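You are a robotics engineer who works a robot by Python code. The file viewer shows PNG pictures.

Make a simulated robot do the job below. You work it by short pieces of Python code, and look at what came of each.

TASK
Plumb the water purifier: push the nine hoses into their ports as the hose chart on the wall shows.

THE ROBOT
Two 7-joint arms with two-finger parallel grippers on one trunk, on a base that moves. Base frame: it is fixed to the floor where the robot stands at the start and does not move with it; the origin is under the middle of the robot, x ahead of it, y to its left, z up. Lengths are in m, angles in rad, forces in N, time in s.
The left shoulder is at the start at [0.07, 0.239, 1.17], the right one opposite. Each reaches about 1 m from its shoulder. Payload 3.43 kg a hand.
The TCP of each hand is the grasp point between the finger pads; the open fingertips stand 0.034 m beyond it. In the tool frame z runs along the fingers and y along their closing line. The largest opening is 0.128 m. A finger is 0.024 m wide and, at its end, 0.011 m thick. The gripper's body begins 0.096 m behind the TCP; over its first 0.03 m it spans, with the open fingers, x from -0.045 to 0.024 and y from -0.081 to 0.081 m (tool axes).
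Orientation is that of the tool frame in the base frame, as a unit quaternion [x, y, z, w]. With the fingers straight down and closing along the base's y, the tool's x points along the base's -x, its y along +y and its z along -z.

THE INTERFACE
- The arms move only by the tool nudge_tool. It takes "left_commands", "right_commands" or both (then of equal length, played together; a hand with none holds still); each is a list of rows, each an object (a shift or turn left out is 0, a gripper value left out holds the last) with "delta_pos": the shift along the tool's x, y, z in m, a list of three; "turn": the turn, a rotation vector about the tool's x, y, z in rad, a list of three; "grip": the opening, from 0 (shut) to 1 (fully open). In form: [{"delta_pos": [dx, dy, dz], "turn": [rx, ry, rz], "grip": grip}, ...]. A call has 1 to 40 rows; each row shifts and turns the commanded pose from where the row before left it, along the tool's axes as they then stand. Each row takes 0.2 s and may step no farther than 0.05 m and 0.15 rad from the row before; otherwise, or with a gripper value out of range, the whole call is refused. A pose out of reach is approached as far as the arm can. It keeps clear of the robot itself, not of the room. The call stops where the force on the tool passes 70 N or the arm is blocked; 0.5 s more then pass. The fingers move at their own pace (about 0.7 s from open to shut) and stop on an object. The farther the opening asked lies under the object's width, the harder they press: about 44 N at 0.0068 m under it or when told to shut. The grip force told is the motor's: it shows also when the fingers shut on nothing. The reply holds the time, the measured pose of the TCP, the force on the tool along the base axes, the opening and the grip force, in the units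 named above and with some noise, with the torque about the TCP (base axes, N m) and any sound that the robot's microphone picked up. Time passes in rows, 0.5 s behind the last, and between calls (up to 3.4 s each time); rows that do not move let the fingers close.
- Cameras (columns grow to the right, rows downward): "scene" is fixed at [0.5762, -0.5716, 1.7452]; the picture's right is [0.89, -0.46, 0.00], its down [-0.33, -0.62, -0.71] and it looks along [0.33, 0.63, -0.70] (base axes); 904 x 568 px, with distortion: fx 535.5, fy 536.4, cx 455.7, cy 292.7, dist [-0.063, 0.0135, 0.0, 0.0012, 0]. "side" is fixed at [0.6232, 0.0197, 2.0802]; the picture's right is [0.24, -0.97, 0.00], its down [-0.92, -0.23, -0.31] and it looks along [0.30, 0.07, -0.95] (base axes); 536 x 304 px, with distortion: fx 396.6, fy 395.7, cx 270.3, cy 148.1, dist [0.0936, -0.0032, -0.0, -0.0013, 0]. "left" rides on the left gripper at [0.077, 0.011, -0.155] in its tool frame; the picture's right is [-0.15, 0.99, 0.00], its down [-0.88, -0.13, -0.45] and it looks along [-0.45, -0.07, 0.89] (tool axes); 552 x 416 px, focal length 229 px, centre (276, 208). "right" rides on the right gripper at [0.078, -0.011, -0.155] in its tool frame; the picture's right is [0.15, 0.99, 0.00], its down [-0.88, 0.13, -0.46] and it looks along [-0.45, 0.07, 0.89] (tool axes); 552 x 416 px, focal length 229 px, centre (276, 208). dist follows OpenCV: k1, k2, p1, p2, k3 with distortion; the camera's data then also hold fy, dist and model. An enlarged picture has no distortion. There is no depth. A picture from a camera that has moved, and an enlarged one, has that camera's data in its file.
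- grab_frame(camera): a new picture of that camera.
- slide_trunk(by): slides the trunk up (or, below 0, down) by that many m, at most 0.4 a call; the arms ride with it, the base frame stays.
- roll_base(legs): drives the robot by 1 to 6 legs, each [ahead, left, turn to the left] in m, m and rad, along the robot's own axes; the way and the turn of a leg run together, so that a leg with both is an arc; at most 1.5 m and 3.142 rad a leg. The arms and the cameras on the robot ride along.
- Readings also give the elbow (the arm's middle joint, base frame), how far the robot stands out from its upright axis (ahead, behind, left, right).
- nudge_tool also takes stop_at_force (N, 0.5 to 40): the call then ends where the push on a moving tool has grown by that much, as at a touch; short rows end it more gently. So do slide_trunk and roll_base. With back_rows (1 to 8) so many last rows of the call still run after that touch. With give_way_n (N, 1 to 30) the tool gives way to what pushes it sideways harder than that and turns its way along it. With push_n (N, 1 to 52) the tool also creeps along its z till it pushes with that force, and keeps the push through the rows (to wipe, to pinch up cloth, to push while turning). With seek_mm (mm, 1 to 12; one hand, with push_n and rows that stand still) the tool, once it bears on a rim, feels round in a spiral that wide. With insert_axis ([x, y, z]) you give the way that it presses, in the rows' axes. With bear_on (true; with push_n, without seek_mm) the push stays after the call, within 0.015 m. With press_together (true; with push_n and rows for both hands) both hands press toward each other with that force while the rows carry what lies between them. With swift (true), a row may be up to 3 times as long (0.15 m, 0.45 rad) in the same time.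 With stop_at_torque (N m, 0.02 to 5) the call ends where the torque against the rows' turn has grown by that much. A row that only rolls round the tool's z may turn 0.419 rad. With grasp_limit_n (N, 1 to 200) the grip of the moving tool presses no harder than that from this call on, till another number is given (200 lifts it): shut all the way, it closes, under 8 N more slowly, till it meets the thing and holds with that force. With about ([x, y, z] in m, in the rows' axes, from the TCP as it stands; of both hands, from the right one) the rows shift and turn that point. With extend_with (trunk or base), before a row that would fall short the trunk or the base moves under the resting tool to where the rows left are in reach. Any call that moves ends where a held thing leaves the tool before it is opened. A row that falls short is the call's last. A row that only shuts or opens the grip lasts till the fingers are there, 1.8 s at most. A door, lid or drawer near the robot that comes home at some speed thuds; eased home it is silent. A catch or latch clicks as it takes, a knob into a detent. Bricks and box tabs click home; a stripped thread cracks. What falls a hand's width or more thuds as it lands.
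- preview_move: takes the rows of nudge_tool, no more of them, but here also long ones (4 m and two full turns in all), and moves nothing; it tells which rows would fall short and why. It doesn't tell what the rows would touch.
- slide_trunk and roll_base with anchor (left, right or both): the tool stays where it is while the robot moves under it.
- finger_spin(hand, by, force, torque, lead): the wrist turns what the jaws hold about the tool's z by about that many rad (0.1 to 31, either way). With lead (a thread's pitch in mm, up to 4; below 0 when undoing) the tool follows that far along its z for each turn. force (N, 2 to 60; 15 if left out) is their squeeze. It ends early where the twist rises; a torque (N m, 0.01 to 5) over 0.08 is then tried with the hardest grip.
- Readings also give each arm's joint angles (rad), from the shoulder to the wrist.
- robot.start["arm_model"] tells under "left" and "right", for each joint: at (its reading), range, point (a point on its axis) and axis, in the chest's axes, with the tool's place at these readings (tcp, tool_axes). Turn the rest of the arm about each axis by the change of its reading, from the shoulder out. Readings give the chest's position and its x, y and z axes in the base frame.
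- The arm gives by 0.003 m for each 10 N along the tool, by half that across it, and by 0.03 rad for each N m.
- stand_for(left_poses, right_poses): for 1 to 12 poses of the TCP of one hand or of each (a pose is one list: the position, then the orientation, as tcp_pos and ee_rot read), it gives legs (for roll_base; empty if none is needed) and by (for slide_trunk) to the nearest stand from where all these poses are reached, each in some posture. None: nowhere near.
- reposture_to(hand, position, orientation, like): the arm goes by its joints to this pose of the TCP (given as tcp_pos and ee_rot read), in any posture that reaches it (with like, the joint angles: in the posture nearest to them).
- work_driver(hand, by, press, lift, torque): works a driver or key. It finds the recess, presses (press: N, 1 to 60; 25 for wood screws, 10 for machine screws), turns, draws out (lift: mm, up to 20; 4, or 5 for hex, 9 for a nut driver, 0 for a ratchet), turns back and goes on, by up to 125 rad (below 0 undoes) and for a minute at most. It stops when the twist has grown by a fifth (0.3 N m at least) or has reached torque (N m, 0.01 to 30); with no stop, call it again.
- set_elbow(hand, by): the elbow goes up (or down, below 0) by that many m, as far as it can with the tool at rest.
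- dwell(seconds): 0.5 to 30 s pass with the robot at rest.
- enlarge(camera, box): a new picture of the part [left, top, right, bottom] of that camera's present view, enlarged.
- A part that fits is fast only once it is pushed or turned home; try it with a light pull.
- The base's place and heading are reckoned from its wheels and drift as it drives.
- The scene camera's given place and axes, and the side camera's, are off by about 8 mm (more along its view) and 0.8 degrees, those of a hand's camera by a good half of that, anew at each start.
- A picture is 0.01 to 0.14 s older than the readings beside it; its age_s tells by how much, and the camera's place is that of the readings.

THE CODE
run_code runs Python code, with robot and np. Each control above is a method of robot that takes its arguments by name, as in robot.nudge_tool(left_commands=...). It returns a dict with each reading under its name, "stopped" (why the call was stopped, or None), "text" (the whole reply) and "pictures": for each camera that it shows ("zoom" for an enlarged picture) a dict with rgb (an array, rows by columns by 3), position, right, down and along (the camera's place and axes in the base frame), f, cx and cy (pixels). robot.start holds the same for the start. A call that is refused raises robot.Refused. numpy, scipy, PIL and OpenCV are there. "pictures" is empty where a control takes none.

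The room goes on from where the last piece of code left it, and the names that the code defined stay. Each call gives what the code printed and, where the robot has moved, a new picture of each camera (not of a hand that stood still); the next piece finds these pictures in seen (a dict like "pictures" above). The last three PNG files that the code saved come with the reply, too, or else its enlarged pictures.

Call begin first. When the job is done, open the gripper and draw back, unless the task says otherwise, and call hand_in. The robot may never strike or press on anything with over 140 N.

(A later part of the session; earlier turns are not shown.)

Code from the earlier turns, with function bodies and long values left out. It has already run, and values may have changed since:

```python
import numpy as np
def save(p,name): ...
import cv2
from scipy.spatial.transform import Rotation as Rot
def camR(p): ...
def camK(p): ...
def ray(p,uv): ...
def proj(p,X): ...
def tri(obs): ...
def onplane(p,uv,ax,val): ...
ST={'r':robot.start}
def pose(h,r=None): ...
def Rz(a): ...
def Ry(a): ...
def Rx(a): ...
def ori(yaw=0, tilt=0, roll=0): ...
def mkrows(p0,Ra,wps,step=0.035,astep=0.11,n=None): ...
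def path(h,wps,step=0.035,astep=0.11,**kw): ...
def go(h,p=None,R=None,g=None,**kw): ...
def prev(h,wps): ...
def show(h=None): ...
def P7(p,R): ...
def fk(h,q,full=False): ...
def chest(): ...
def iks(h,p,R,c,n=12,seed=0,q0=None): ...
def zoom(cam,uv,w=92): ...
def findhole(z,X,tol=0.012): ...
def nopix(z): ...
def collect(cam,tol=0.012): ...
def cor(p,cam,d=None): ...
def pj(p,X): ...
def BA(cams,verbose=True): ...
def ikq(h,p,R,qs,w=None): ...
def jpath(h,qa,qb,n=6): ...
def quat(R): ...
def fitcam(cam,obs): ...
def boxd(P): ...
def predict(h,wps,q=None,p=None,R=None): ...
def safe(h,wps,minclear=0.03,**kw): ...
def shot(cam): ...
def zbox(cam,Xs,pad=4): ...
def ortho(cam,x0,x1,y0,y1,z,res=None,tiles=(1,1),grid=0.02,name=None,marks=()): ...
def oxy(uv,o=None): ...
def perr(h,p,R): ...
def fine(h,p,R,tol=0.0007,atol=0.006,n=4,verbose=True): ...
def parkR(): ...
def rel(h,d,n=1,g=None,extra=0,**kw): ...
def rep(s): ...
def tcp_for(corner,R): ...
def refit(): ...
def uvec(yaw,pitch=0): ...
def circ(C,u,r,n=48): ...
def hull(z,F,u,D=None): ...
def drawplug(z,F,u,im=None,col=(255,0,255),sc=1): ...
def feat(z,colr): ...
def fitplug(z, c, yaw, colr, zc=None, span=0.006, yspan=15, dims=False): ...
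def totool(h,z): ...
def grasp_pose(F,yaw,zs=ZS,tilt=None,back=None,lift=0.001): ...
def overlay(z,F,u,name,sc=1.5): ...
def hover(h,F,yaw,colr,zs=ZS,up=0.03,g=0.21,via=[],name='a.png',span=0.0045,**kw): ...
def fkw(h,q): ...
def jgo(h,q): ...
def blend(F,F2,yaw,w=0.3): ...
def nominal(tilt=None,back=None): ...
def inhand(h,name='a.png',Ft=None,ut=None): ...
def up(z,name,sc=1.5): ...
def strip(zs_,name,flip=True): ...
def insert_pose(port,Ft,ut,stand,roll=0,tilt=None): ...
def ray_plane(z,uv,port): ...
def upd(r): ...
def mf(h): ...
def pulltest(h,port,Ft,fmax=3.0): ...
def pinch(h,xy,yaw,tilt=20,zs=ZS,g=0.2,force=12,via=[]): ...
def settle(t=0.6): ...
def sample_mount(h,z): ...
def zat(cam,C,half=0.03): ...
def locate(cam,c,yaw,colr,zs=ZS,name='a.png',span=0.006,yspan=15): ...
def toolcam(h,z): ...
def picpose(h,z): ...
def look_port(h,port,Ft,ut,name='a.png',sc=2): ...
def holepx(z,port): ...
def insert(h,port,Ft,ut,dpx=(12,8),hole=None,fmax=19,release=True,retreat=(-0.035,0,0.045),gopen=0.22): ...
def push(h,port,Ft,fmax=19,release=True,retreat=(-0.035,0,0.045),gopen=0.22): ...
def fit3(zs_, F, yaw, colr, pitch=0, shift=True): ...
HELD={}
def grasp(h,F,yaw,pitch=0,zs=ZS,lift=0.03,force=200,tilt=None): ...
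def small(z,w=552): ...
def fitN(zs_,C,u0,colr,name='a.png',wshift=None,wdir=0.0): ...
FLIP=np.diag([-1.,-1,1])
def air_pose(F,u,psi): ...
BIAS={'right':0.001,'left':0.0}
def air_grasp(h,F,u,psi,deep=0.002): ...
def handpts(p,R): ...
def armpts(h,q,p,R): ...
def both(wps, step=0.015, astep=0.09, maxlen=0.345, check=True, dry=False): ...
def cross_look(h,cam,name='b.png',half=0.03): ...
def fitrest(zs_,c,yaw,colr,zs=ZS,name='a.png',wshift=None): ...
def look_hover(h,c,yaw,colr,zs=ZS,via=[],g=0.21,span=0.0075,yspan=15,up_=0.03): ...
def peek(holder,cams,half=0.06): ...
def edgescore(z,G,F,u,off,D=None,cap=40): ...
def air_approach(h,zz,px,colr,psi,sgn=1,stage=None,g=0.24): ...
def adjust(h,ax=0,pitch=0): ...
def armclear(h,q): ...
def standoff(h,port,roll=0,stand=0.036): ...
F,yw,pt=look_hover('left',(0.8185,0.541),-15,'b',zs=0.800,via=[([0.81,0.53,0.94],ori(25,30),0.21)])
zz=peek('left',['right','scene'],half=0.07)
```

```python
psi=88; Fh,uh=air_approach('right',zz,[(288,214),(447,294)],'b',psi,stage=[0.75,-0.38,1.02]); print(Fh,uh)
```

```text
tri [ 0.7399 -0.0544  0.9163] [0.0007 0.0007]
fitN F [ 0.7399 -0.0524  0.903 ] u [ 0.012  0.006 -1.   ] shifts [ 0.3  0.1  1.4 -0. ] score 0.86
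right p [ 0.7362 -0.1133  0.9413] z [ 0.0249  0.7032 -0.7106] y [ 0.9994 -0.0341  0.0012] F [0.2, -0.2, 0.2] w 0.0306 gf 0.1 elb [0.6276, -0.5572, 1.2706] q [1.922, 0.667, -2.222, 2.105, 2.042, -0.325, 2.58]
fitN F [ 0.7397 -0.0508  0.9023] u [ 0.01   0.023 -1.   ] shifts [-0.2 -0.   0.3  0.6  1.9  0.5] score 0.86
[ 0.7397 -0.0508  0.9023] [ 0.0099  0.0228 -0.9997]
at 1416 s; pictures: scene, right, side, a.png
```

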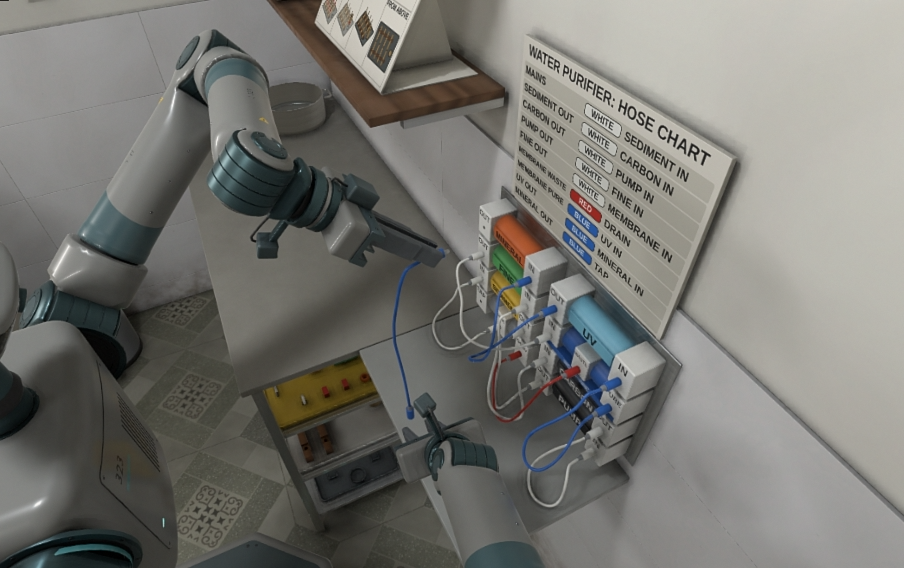

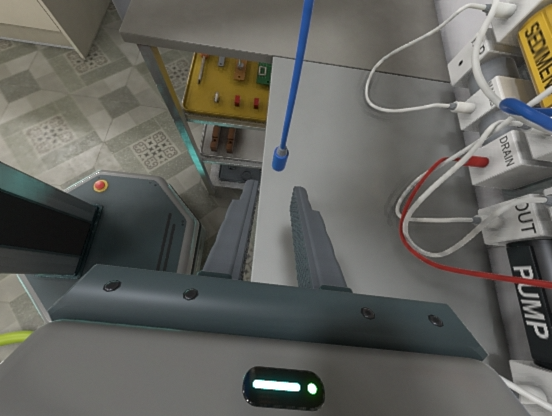

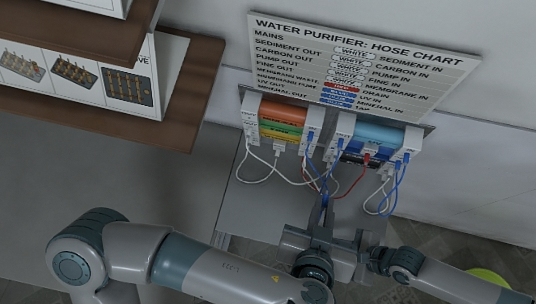

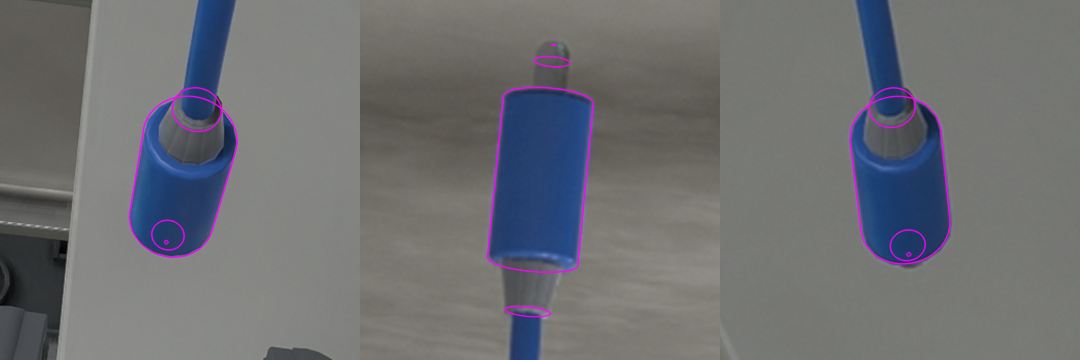

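```python
air_grasp('right',Fh,uh,psi); show('right')
assert 0.0105<ST['r']['right_width']<0.0135
Rr=pose('right')[1]
W1=[(([0.78,0.0,1.21],ori(0,48)),([0.74,-0.11,1.04],Rr)),(([0.80,0.12,1.13],ori(-5,45)),([0.785,-0.11,1.12],ori(0,45,10)))]
for rollR in (25,35):
    pR=insert_pose('MIN_OUT',*HELD['right'],0.036,roll=rollR); pRi=insert_pose('MIN_OUT',*HELD['right'],-0.002,roll=rollR)
    W2=[(([0.81,0.27,1.04],ori(-5,45,-35)),([0.81,0.04,1.14],ori(0,45,20))),(([0.85,0.34,0.98],ori(-5,45,-55)),([0.87,0.14,1.13],ori(0,45,rollR))),(([0.90,0.33,0.95],ori(0,45,-60)),pR),(None,pRi)]
    both(W1+W2,dry=True)
pL=insert_pose('TAP',*HELD['left'],0.0,roll=-65); P,r=handpts(*pL); print('hand lowest',(P[:,2]-r).min(), pL[0])
```

```text
err mm [-0.2 -0.1  0.3]
w 0.0124 39.0
right p [ 0.7376 -0.076   0.9384] z [ 0.0281  0.7261 -0.687 ] y [ 0.9994 -0.0333  0.0057] F [1.4, 0.1, 0.1] w 0.0124 gf 39.0 elb [0.649, -0.525, 1.2729] q [1.906, 0.578, -2.227, 2.079, 2.023, -0.243, 2.634]
room (np.float64(0.049), 'bracket', 'hand', 'right') arms apart 0.054 hose span 0.242 ik 0.0 rows 59
{'left': array([ 1.2 ,  1.31, -1.49,  1.69,  2.64, -0.32, -0.11]), 'right': array([ 2.07, -0.21, -2.09,  1.24,  1.37, -0.75,  1.9 ])}
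room (np.float64(0.064), 'bracket', 'hand', 'right') arms apart 0.054 hose span 0.242 ik 0.0 rows 59
{'left': array([ 1.2 ,  1.31, -1.49,  1.69,  2.64, -0.32, -0.11]), 'right': array([ 2.05, -0.14, -2.08,  1.34,  1.18, -0.65,  2.16])}
hand lowest 0.8496758338943114 [0.9704 0.1956 0.8882]
at 1422 s; pictures: scene, right, side
```

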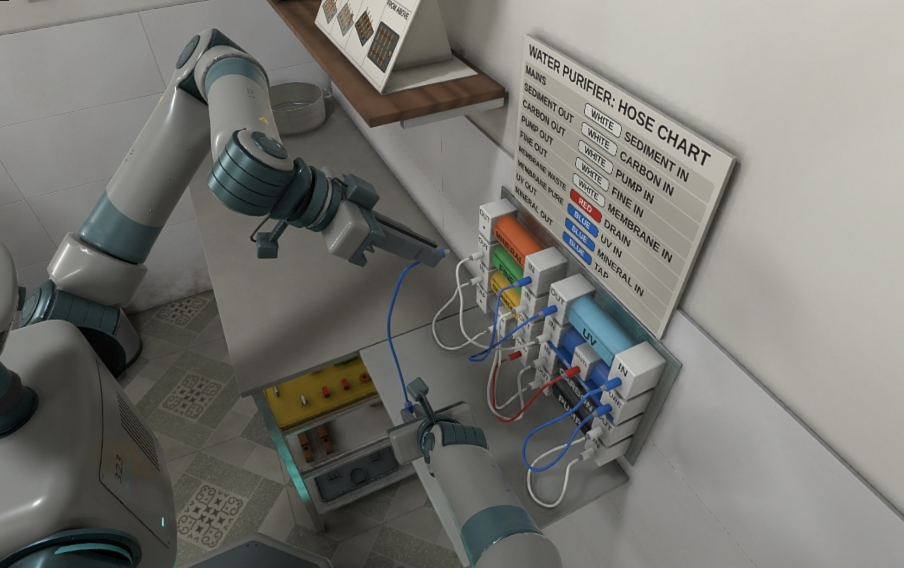

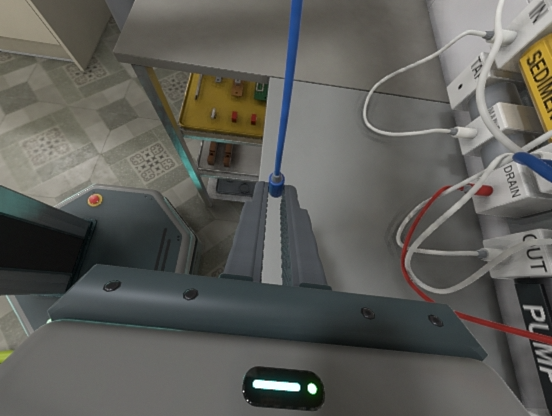

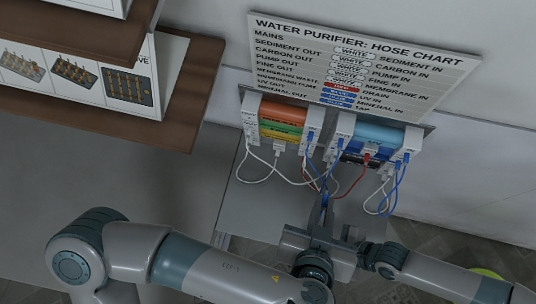

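```python
rel('right',[0,0,0],g=0,extra=2); print(ST['r']['right_grip_force'],ST['r']['right_width'])
both(W1,maxlen=0.385)
both([(([0.81,0.27,1.04],ori(-5,45,-35)),([0.81,0.04,1.14],ori(0,45,20))),(([0.85,0.34,0.98],ori(-5,45,-55)),([0.87,0.14,1.13],ori(0,45,32)))],step=0.012); settle(); show('left'); show('right')
```

```text
39.0 0.0124
room (np.float64(0.094), 'upper', 'hand', 'left') arms apart 0.054 hose span 0.242 ik 0.0 rows 31
room (np.float64(0.08), 'bracket', 'hand', 'right') arms apart 0.109 hose span 0.227 ik 0.0 rows 25
left p [0.8474 0.3408 0.9812] z [ 0.6552 -0.6363 -0.4072] y [ 0.0418  0.5688 -0.8214] F [0.1, 0.6, -0.2] w 0.0111 gf 44.2 elb [0.375, 0.5854, 1.1527] q [1.375, 1.442, -1.6, 1.827, 2.477, -0.414, 0.007]
right p [0.8685 0.1404 1.1285] z [ 0.7049  0.3797 -0.5992] y [0.0012 0.8441 0.5363] F [-0.2, 0.2, -1.1] w 0.0125 gf 39.0 elb [0.6328, -0.2501, 1.418] q [2.229, -0.082, -2.047, 1.703, 1.105, -0.794, 2.421]
at 1436 s; pictures: scene, right, left, side
```

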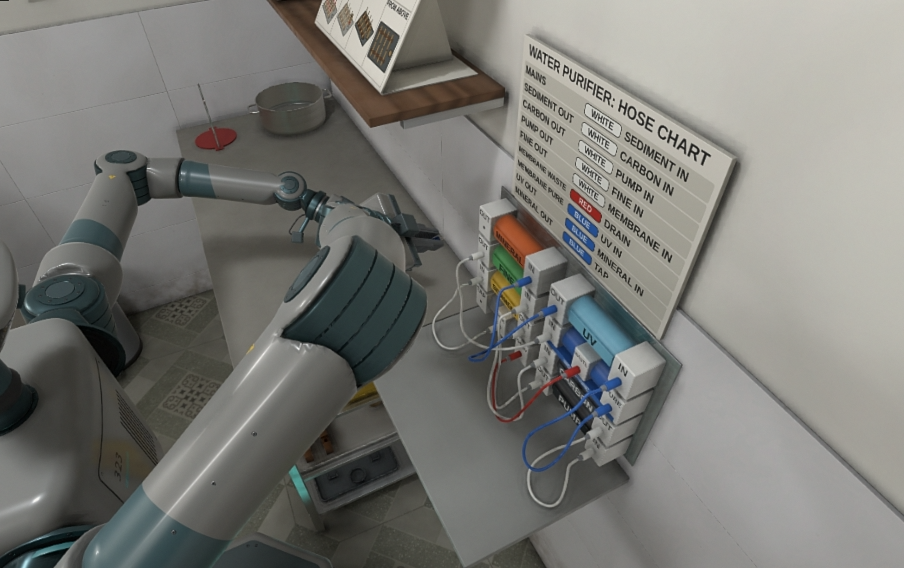

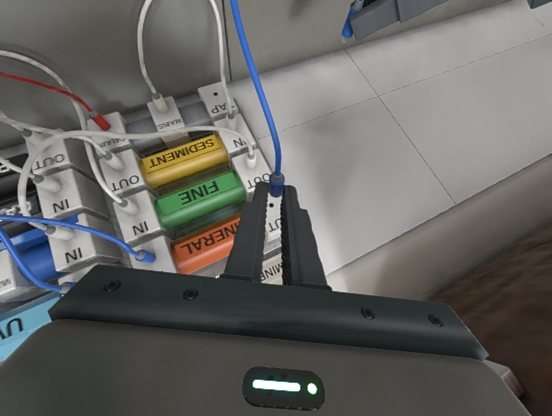

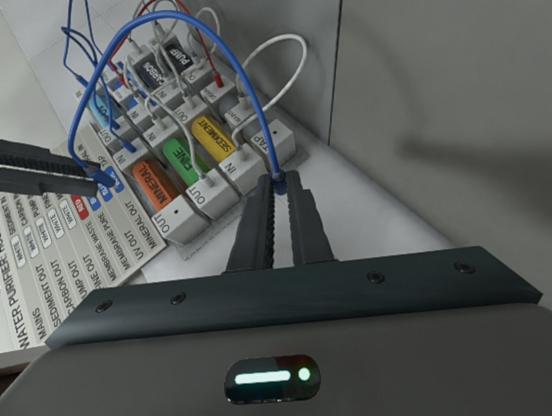

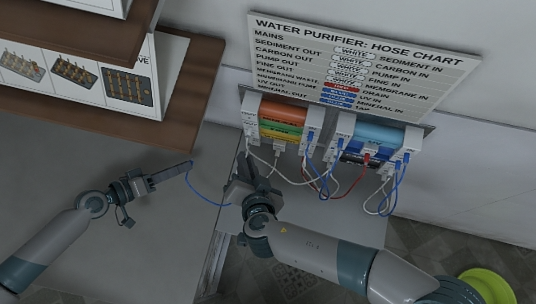

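```python
pR=insert_pose('MIN_OUT',*HELD['right'],0.036,roll=32)
both([(([0.90,0.33,0.97],ori(-3,45,-58)),pR)],step=0.01)
z=standoff('right','MIN_OUT',32); cross_look('right','left'); show('right')
print(predict('right',[insert_pose('MIN_OUT',*HELD['right'],-0.003,roll=32)]))
```

```text
room (np.float64(0.06), 'bracket', 'hand', 'right') arms apart 0.16 hose span 0.203 ik 0.0 rows 8
hole model px [150. 525.]
right p [0.9319 0.1594 1.1073] z [ 0.707   0.3772 -0.5983] y [-0.0019  0.847   0.5317] F [0.2, 0.3, 0.4] w 0.0125 gf 39.1 elb [0.6521, -0.2243, 1.3792] q [2.136, -0.147, -2.101, 1.473, 1.159, -0.707, 2.272]
(array([ 2.0746, -0.159 , -2.111 ,  1.3128,  1.2558, -0.6514,  2.0908]), (np.float64(0.059), 'bracket', 'hand'), np.float64(0.0))
at 1441 s; pictures: scene, right, left, side, a.png, b.png
```

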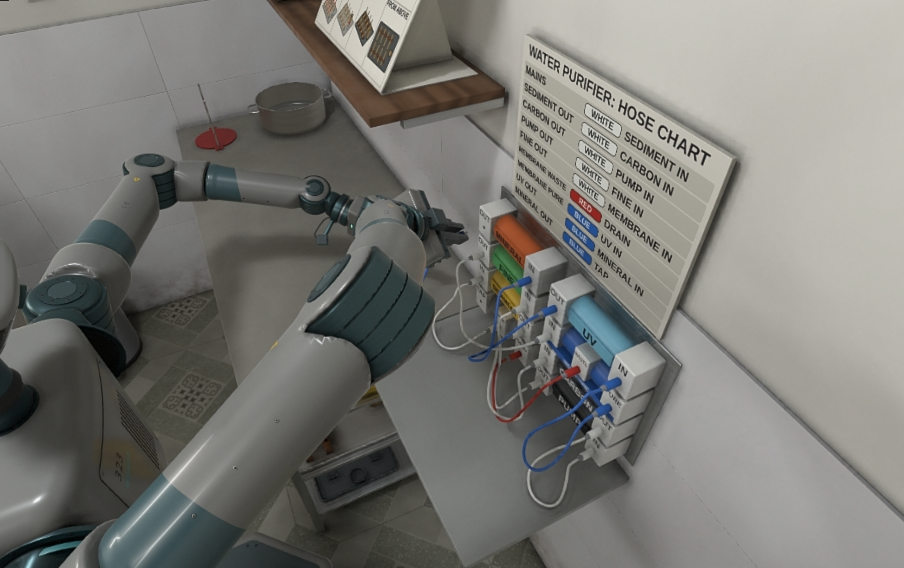

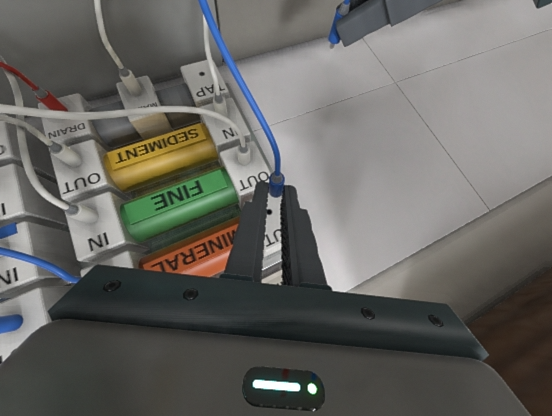

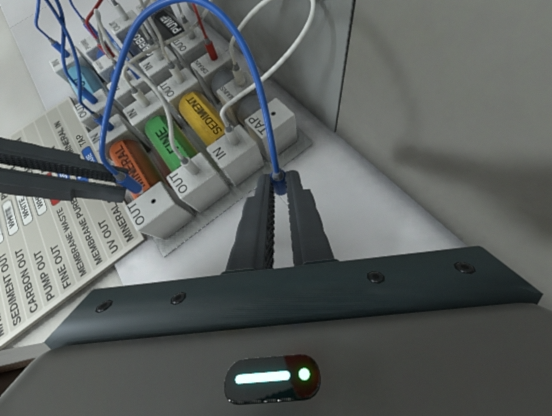

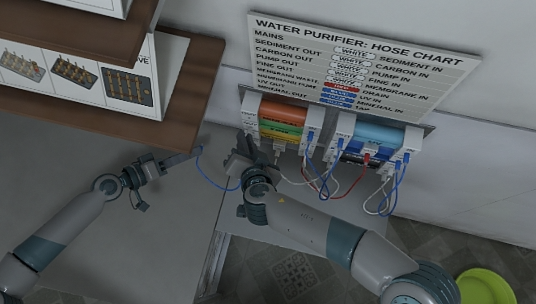

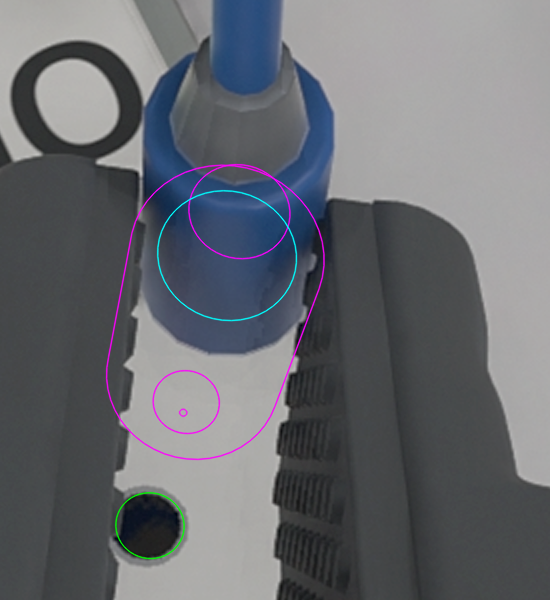

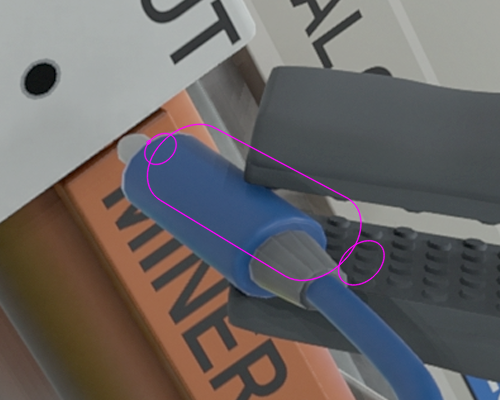

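```python
Rr=ori(psi,45)@FLIP
both([(([0.85,0.34,0.98],ori(-5,45,-55)),([0.87,0.14,1.13],ori(0,45,32))),(([0.81,0.27,1.04],ori(-5,45,-35)),([0.81,0.04,1.14],ori(0,45,20))),W1[1]],step=0.012)
both([W1[0],(([0.775,-0.05,1.285],ori(-3,48)),([0.7376,-0.083,0.9384],Rr))],maxlen=0.385,step=0.012); settle(1); show('left'); show('right')
z=look_port('right',None,*HELD['right'],name='a.png')
```

```text
room (np.float64(0.065), 'bracket', 'hand', 'right') arms apart 0.094 hose span 0.227 ik 0.0 rows 31
room (np.float64(0.097), 'upper', 'hand', 'left') arms apart 0.053 hose span 0.325 ik 0.0 rows 32
left p [ 0.7763 -0.0503  1.2854] z [ 0.7414 -0.0404 -0.6698] y [0.0546 0.9985 0.0002] F [-0.3, -1.0, 0.2] w 0.0111 gf 44.3 elb [0.6161, 0.2972, 1.4144] q [2.206, 0.387, -1.457, 2.049, 1.414, -1.649, 1.606]
right p [ 0.7378 -0.0808  0.9365] z [ 0.0233  0.7055 -0.7083] y [ 0.9995 -0.0302  0.0028] F [-0.4, 0.3, 0.4] w 0.0125 gf 39.1 elb [0.6457, -0.5196, 1.2893] q [1.946, 0.562, -2.271, 2.086, 2.058, -0.237, 2.616]
at 1457 s; pictures: scene, right, left, side, a.png
```

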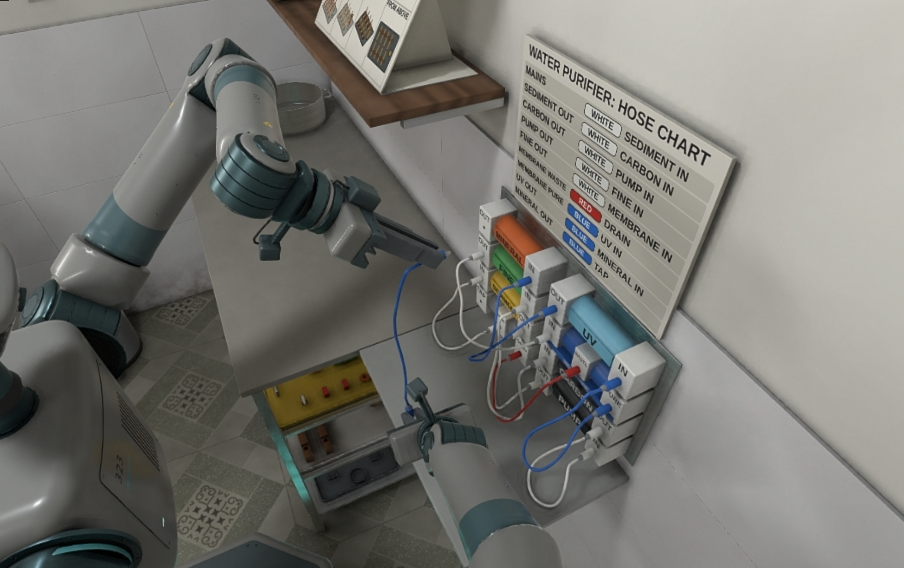

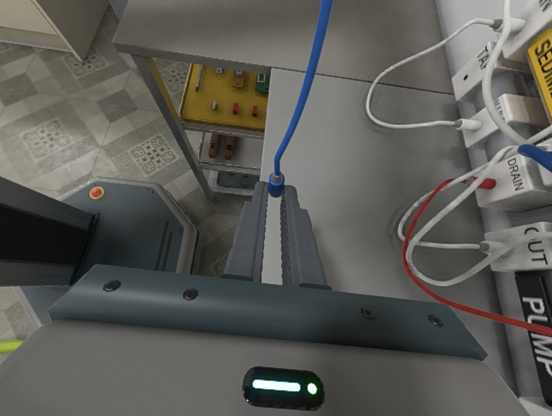

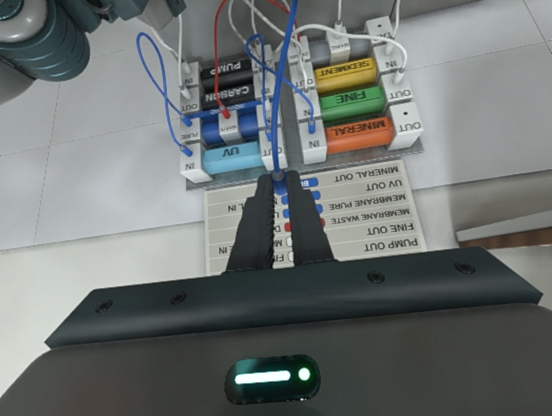

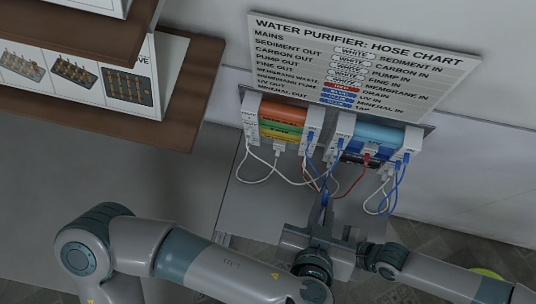

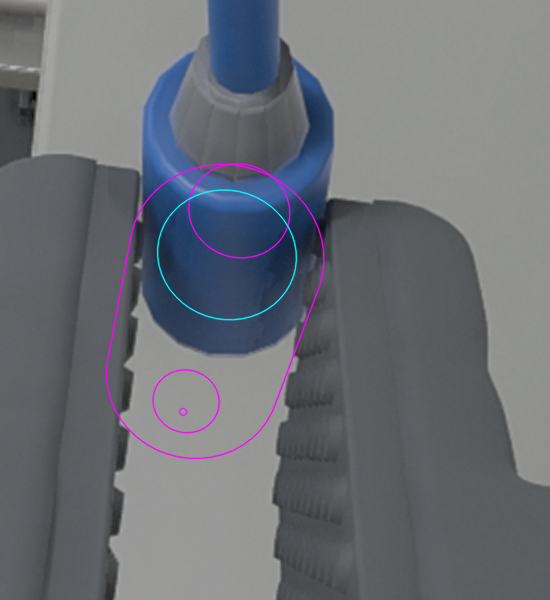

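```python
rel('left',[0,0,0.006],n=2); rel('right',[0,0,0],g=0.24,extra=3); rel('right',[0,-0.035,0.003],n=5); settle(10)
def bluec(z):
    im=np.asarray(z['rgb']).astype(float); m=(im[...,2]-im[...,0]>45).astype(np.uint8)
    k=int(z['f']/np.linalg.norm(Fh-z['position'])*0.008)|1
    m=cv2.morphologyEx(m,cv2.MORPH_OPEN,cv2.getStructuringElement(cv2.MORPH_ELLIPSE,(k,k))); v,u=np.nonzero(m); return np.array([u.mean(),v.mean()]), z['f']/np.linalg.norm(Fh-z['position'])/1000
for i in range(6):
    z=zat('right',Fh+[0,0,0.013],0.03); c,s=bluec(z); print(c.round(1),round(s,1),'px/mm'); robot.dwell(seconds=0.5)
save(z,'a.png')
```

```text
[316.7 222.9] 5.7 px/mm
[325.1 220. ] 5.7 px/mm
[325.8 219.7] 5.7 px/mm
[326.1 219.8] 5.7 px/mm
[325. 220.] 5.7 px/mm
[326.7 219.4] 5.7 px/mm
at 1475 s; pictures: scene, right, left, side, a.png
```

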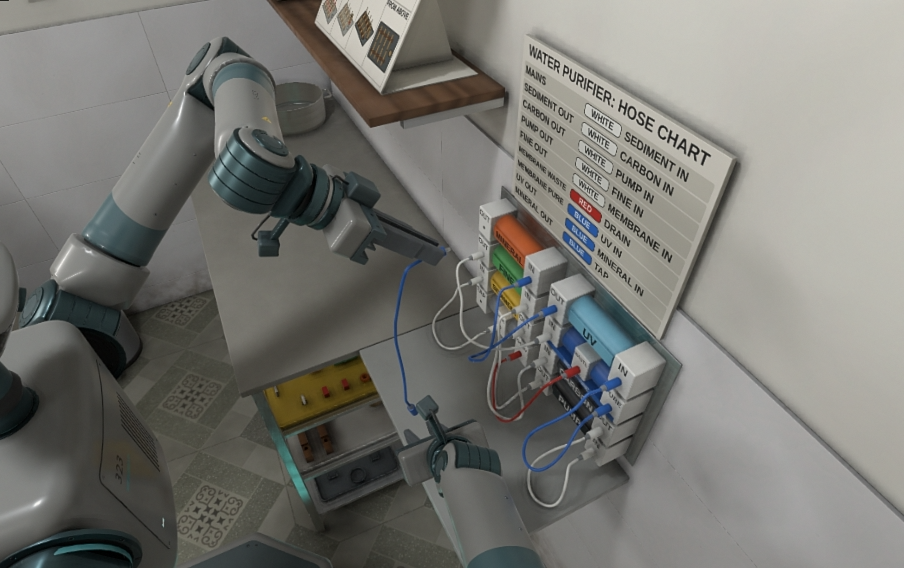

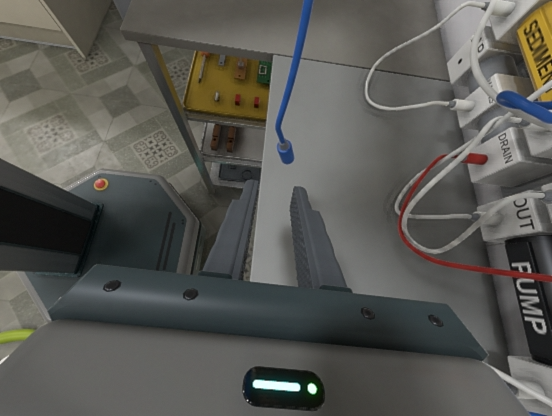

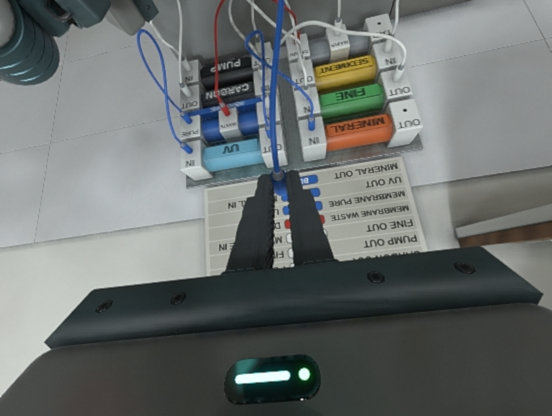

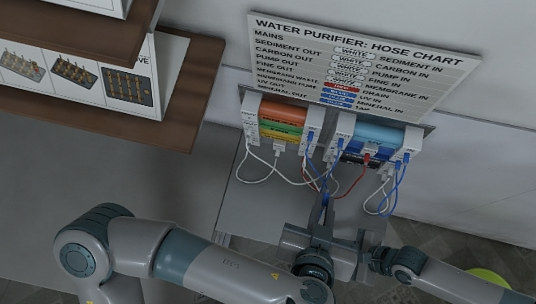

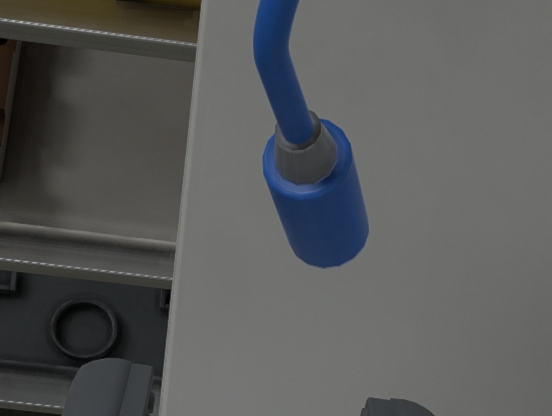

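```python
G=Fh+[0.006,0,0.015]
zz=[zat('right',G,0.03),zat('scene',G,0.04)]
save(zz[0],'a.png'); save(zz[1],'b.png')
```

```text
at 1475 s; pictures: a.png, b.png
```

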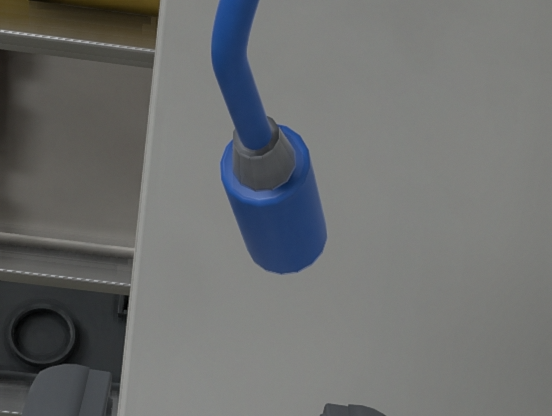

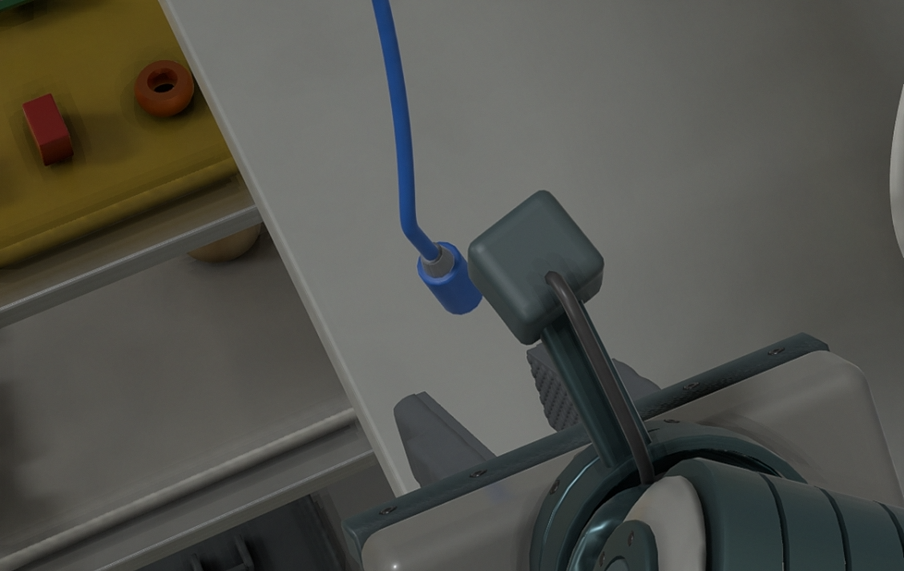

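```python
p0,R0_=pose('right'); Rm=ori(psi,45)@Rot.from_rotvec([0,0,np.pi/2]).as_matrix()
safe('right',[(p0+[0,-0.07,0.02],R0_),(p0+[-0.005,-0.14,0.05],R0_),([0.75,-0.38,1.02],Rm),([0.75,-0.36,0.98],ori(84,55),0.8)],step=0.025); settle(2)
zz=peek('left',['right','scene'],half=0.06)
```

```text
at 1484 s; pictures: scene, right, side, a.png, b.png
```

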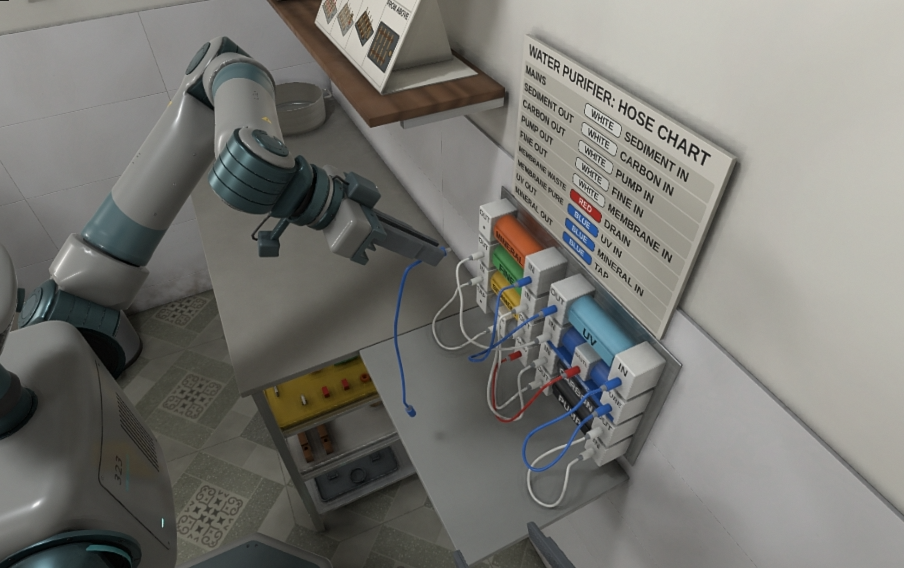

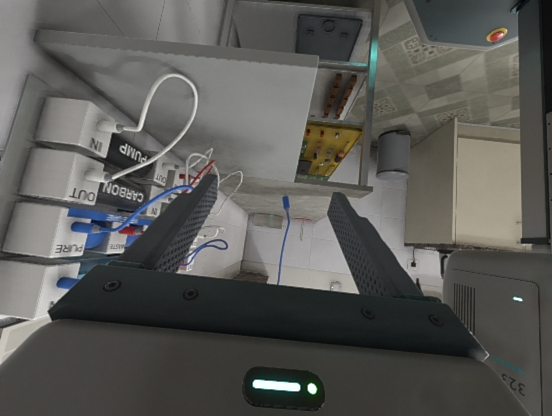

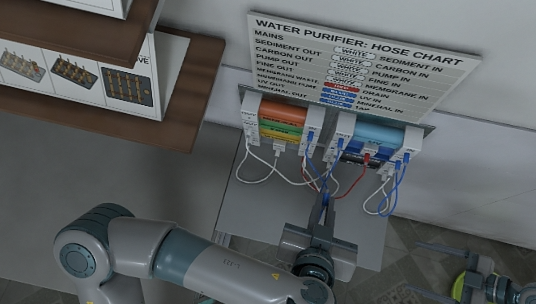

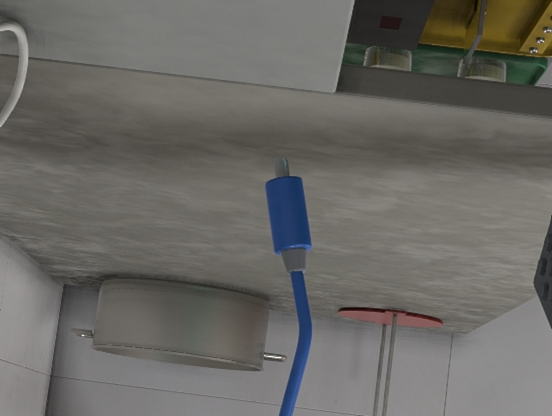

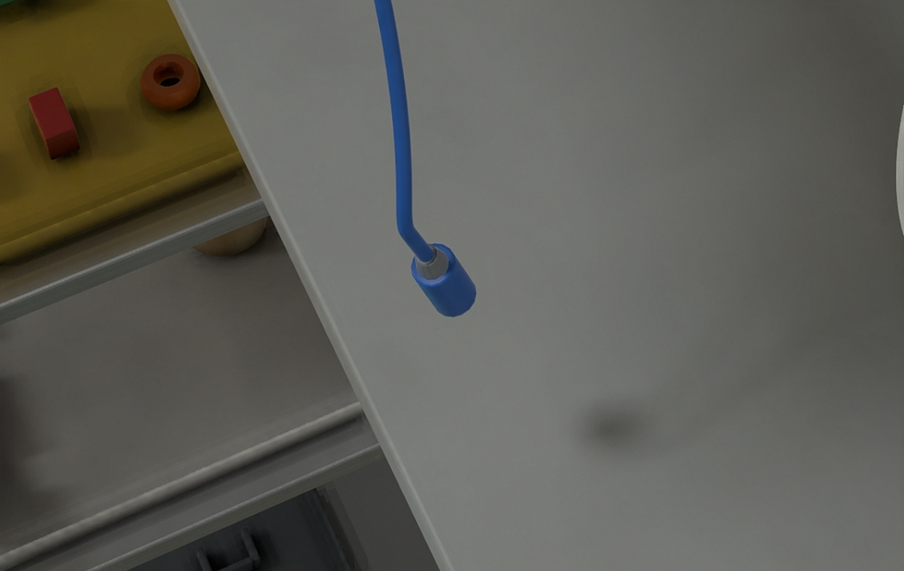

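```python
C,e=tri(list(zip(zz,[(289,214),(444,280)]))); print(C,e)
u0=np.array([0.25,-0.05,-0.96]); u0/=np.linalg.norm(u0)
F1,u1=fitN(zz,C,u0,'b',wdir=0.0005,name='b.png')
p,R=air_pose(F1,u1,psi); d=uvec(psi); R_=ori(psi,45)@FLIP
safe('right',[([0.75,-0.37,1.02],Rm,0.26),(p-d*0.17+[-0.01,0,0.05],R_),(p-d*0.10+[0,0,0.02],R),(p-d*0.04,R)],step=0.025); settle(2); show('right')
z2=zat('right',F1-u1*0.013,0.025)
Fh,uh=fitN([z2]+list(zz),F1-u1*0.013,u1,'b',wshift=[0.05,0.005,0.005],wdir=0.0005)
```

```text
[ 0.7404 -0.0503  0.9176] [0.0011 0.0011]
fitN F [ 0.7433 -0.0478  0.9053] u [ 0.251  0.119 -0.961] shifts [ 0.3  0.1  1.4 -0.1] score 0.85
right p [ 0.7325 -0.1183  0.9365] z [ 0.1865  0.7848 -0.591 ] y [ 0.9696 -0.05    0.2395] F [0.4, 0.1, 0.3] w 0.033 gf 0.1 elb [0.5984, -0.614, 1.1794] q [1.662, 0.836, -1.972, 2.222, 1.264, -0.335, 3.012]
fitN F [ 0.7464 -0.0515  0.9059] u [ 0.256  0.131 -0.958] shifts [ 0.4  0.4  3.3  0.5 -2.8 -1.4] score 0.81
at 1494 s; pictures: scene, right, side, b.png, a.png
```

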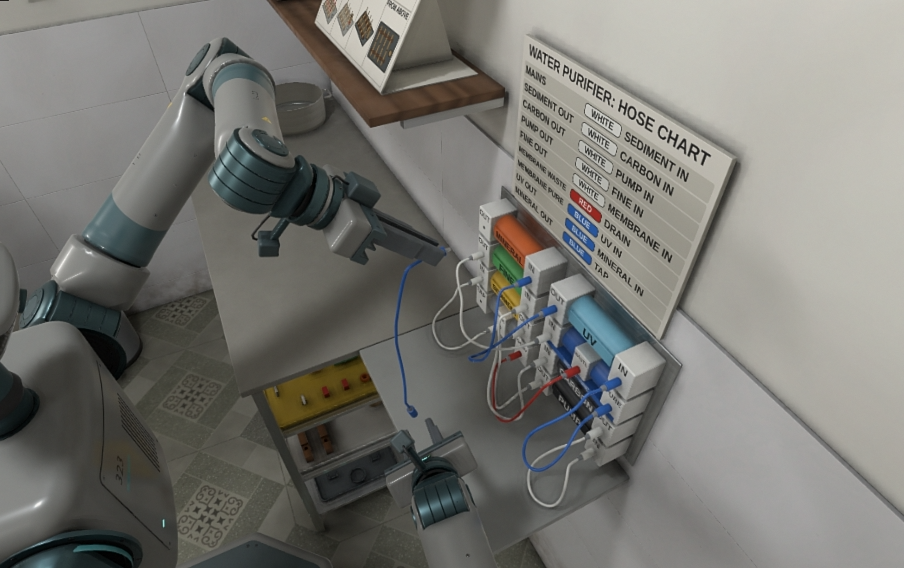

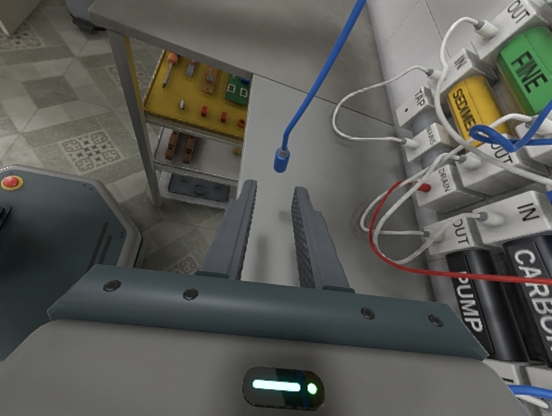

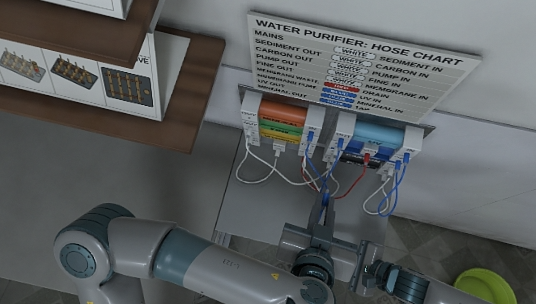

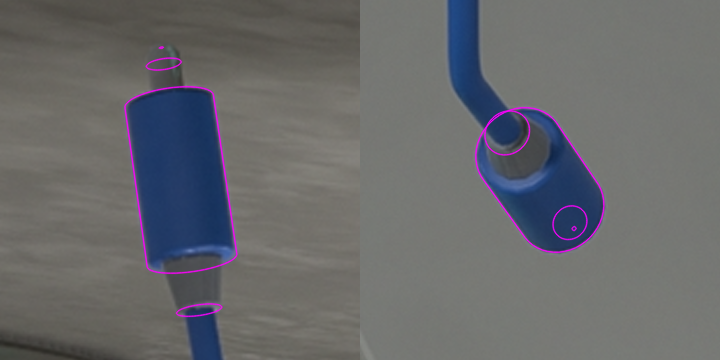

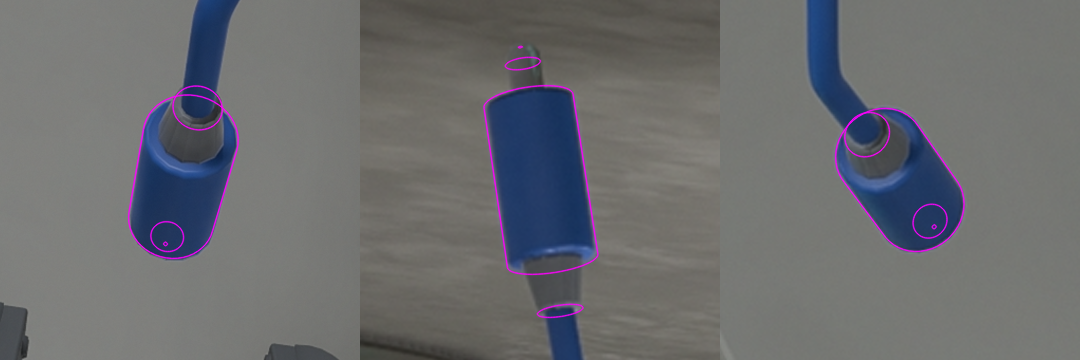

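```python
def air_target(h,F,u,psi,deep=0.002):
    Ft,ut=nominal(); n=ori(0,45).T@np.array([0,0,1.]); Ft=Ft+n*deep+ut*0.0005
    R=ori(psi,45)@FLIP; R=Rot.from_rotvec(np.cross(R@ut,u)).as_matrix()@R
    return F-R@(Ft+[0,BIAS[h],0]),R,Ft,ut
p,R,Ft,ut=air_target('right',Fh,uh,psi)
print(prev('right',[(p,R)]))
go('right',p,R,step=0.008); settle(2); print(perr('right',p,R)); show('right')
z=look_port('right',None,Ft,ut,name='a.png'); robot.dwell(seconds=0.6); z=look_port('right',None,Ft,ut,name='b.png')
```

```text
every row is in reach
(array([-0.0012,  0.0006, -0.0011]), array([ 0.0034,  0.001 , -0.0039]))
right p [ 0.7368 -0.0812  0.9389] z [ 0.1883  0.7905 -0.5828] y [ 0.9673 -0.0466  0.2492] F [0.4, -0.7, 0.7] w 0.033 gf 0.0 elb [0.6097, -0.5976, 1.1148] q [1.395, 0.785, -1.644, 2.201, 1.201, -0.543, 3.014]
at 1499 s; pictures: scene, right, side, a.png, b.png
```

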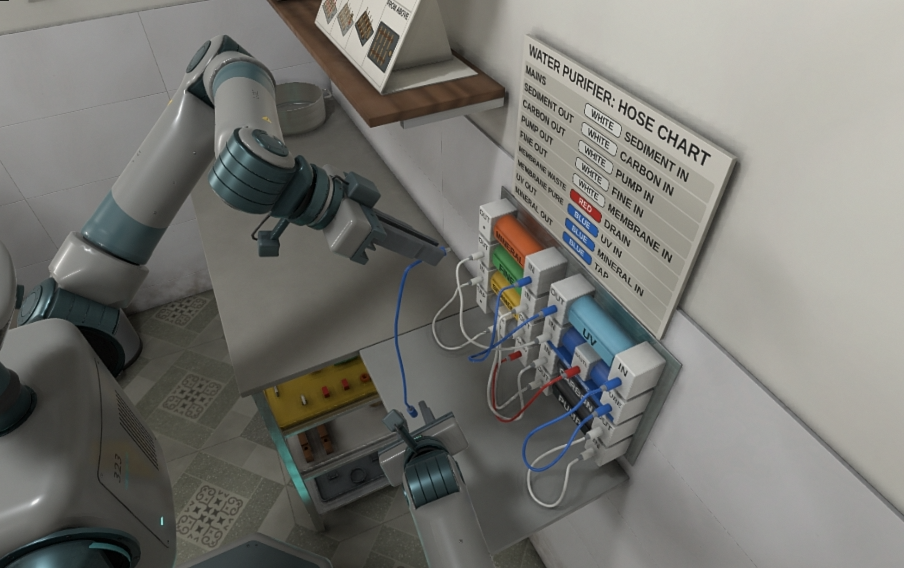

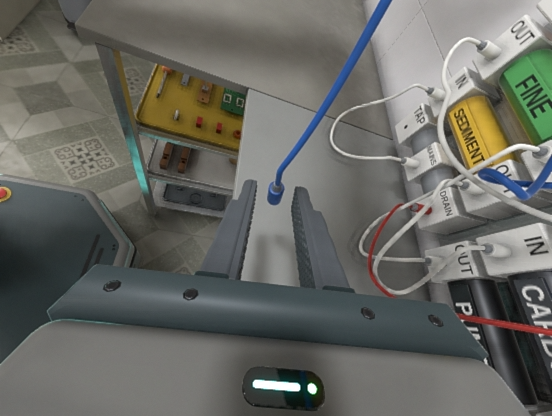

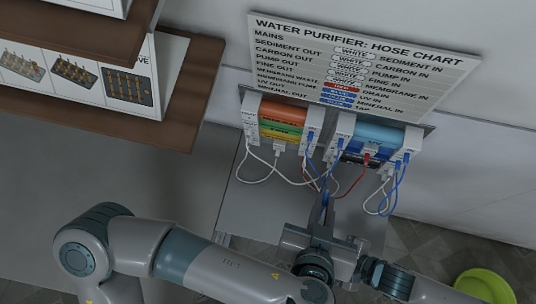

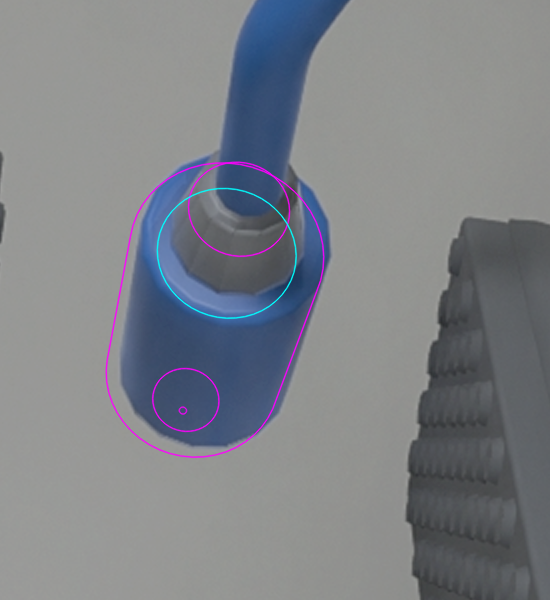

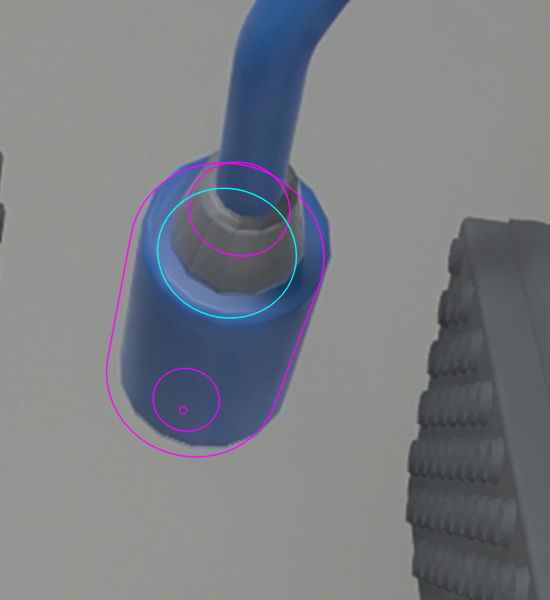

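```python
rel('right',[0,0,0],g=0.14,extra=2,grasp_limit_n=6); settle(1); z=look_port('right',None,Ft,ut,name='a.png')
rel('right',[0,0,0],g=0,extra=4,grasp_limit_n=6); rel('right',[0,0,0],g=0,extra=2,grasp_limit_n=200)
HELD['right']=(Ft,ut); show('right'); z=look_port('right',None,Ft,ut,name='b.png'); cross_look('right','scene',name='c.png')
```

```text
right p [ 0.7351 -0.0824  0.9397] z [ 0.1892  0.7918 -0.5807] y [ 0.9675 -0.0494  0.2478] F [0.4, 0.7, -0.7] w 0.012 gf 38.8 elb [0.6089, -0.5948, 1.1161] q [1.393, 0.787, -1.641, 2.203, 1.201, -0.545, 3.012]
at 1504 s; pictures: scene, right, side, a.png, b.png, c.png
```

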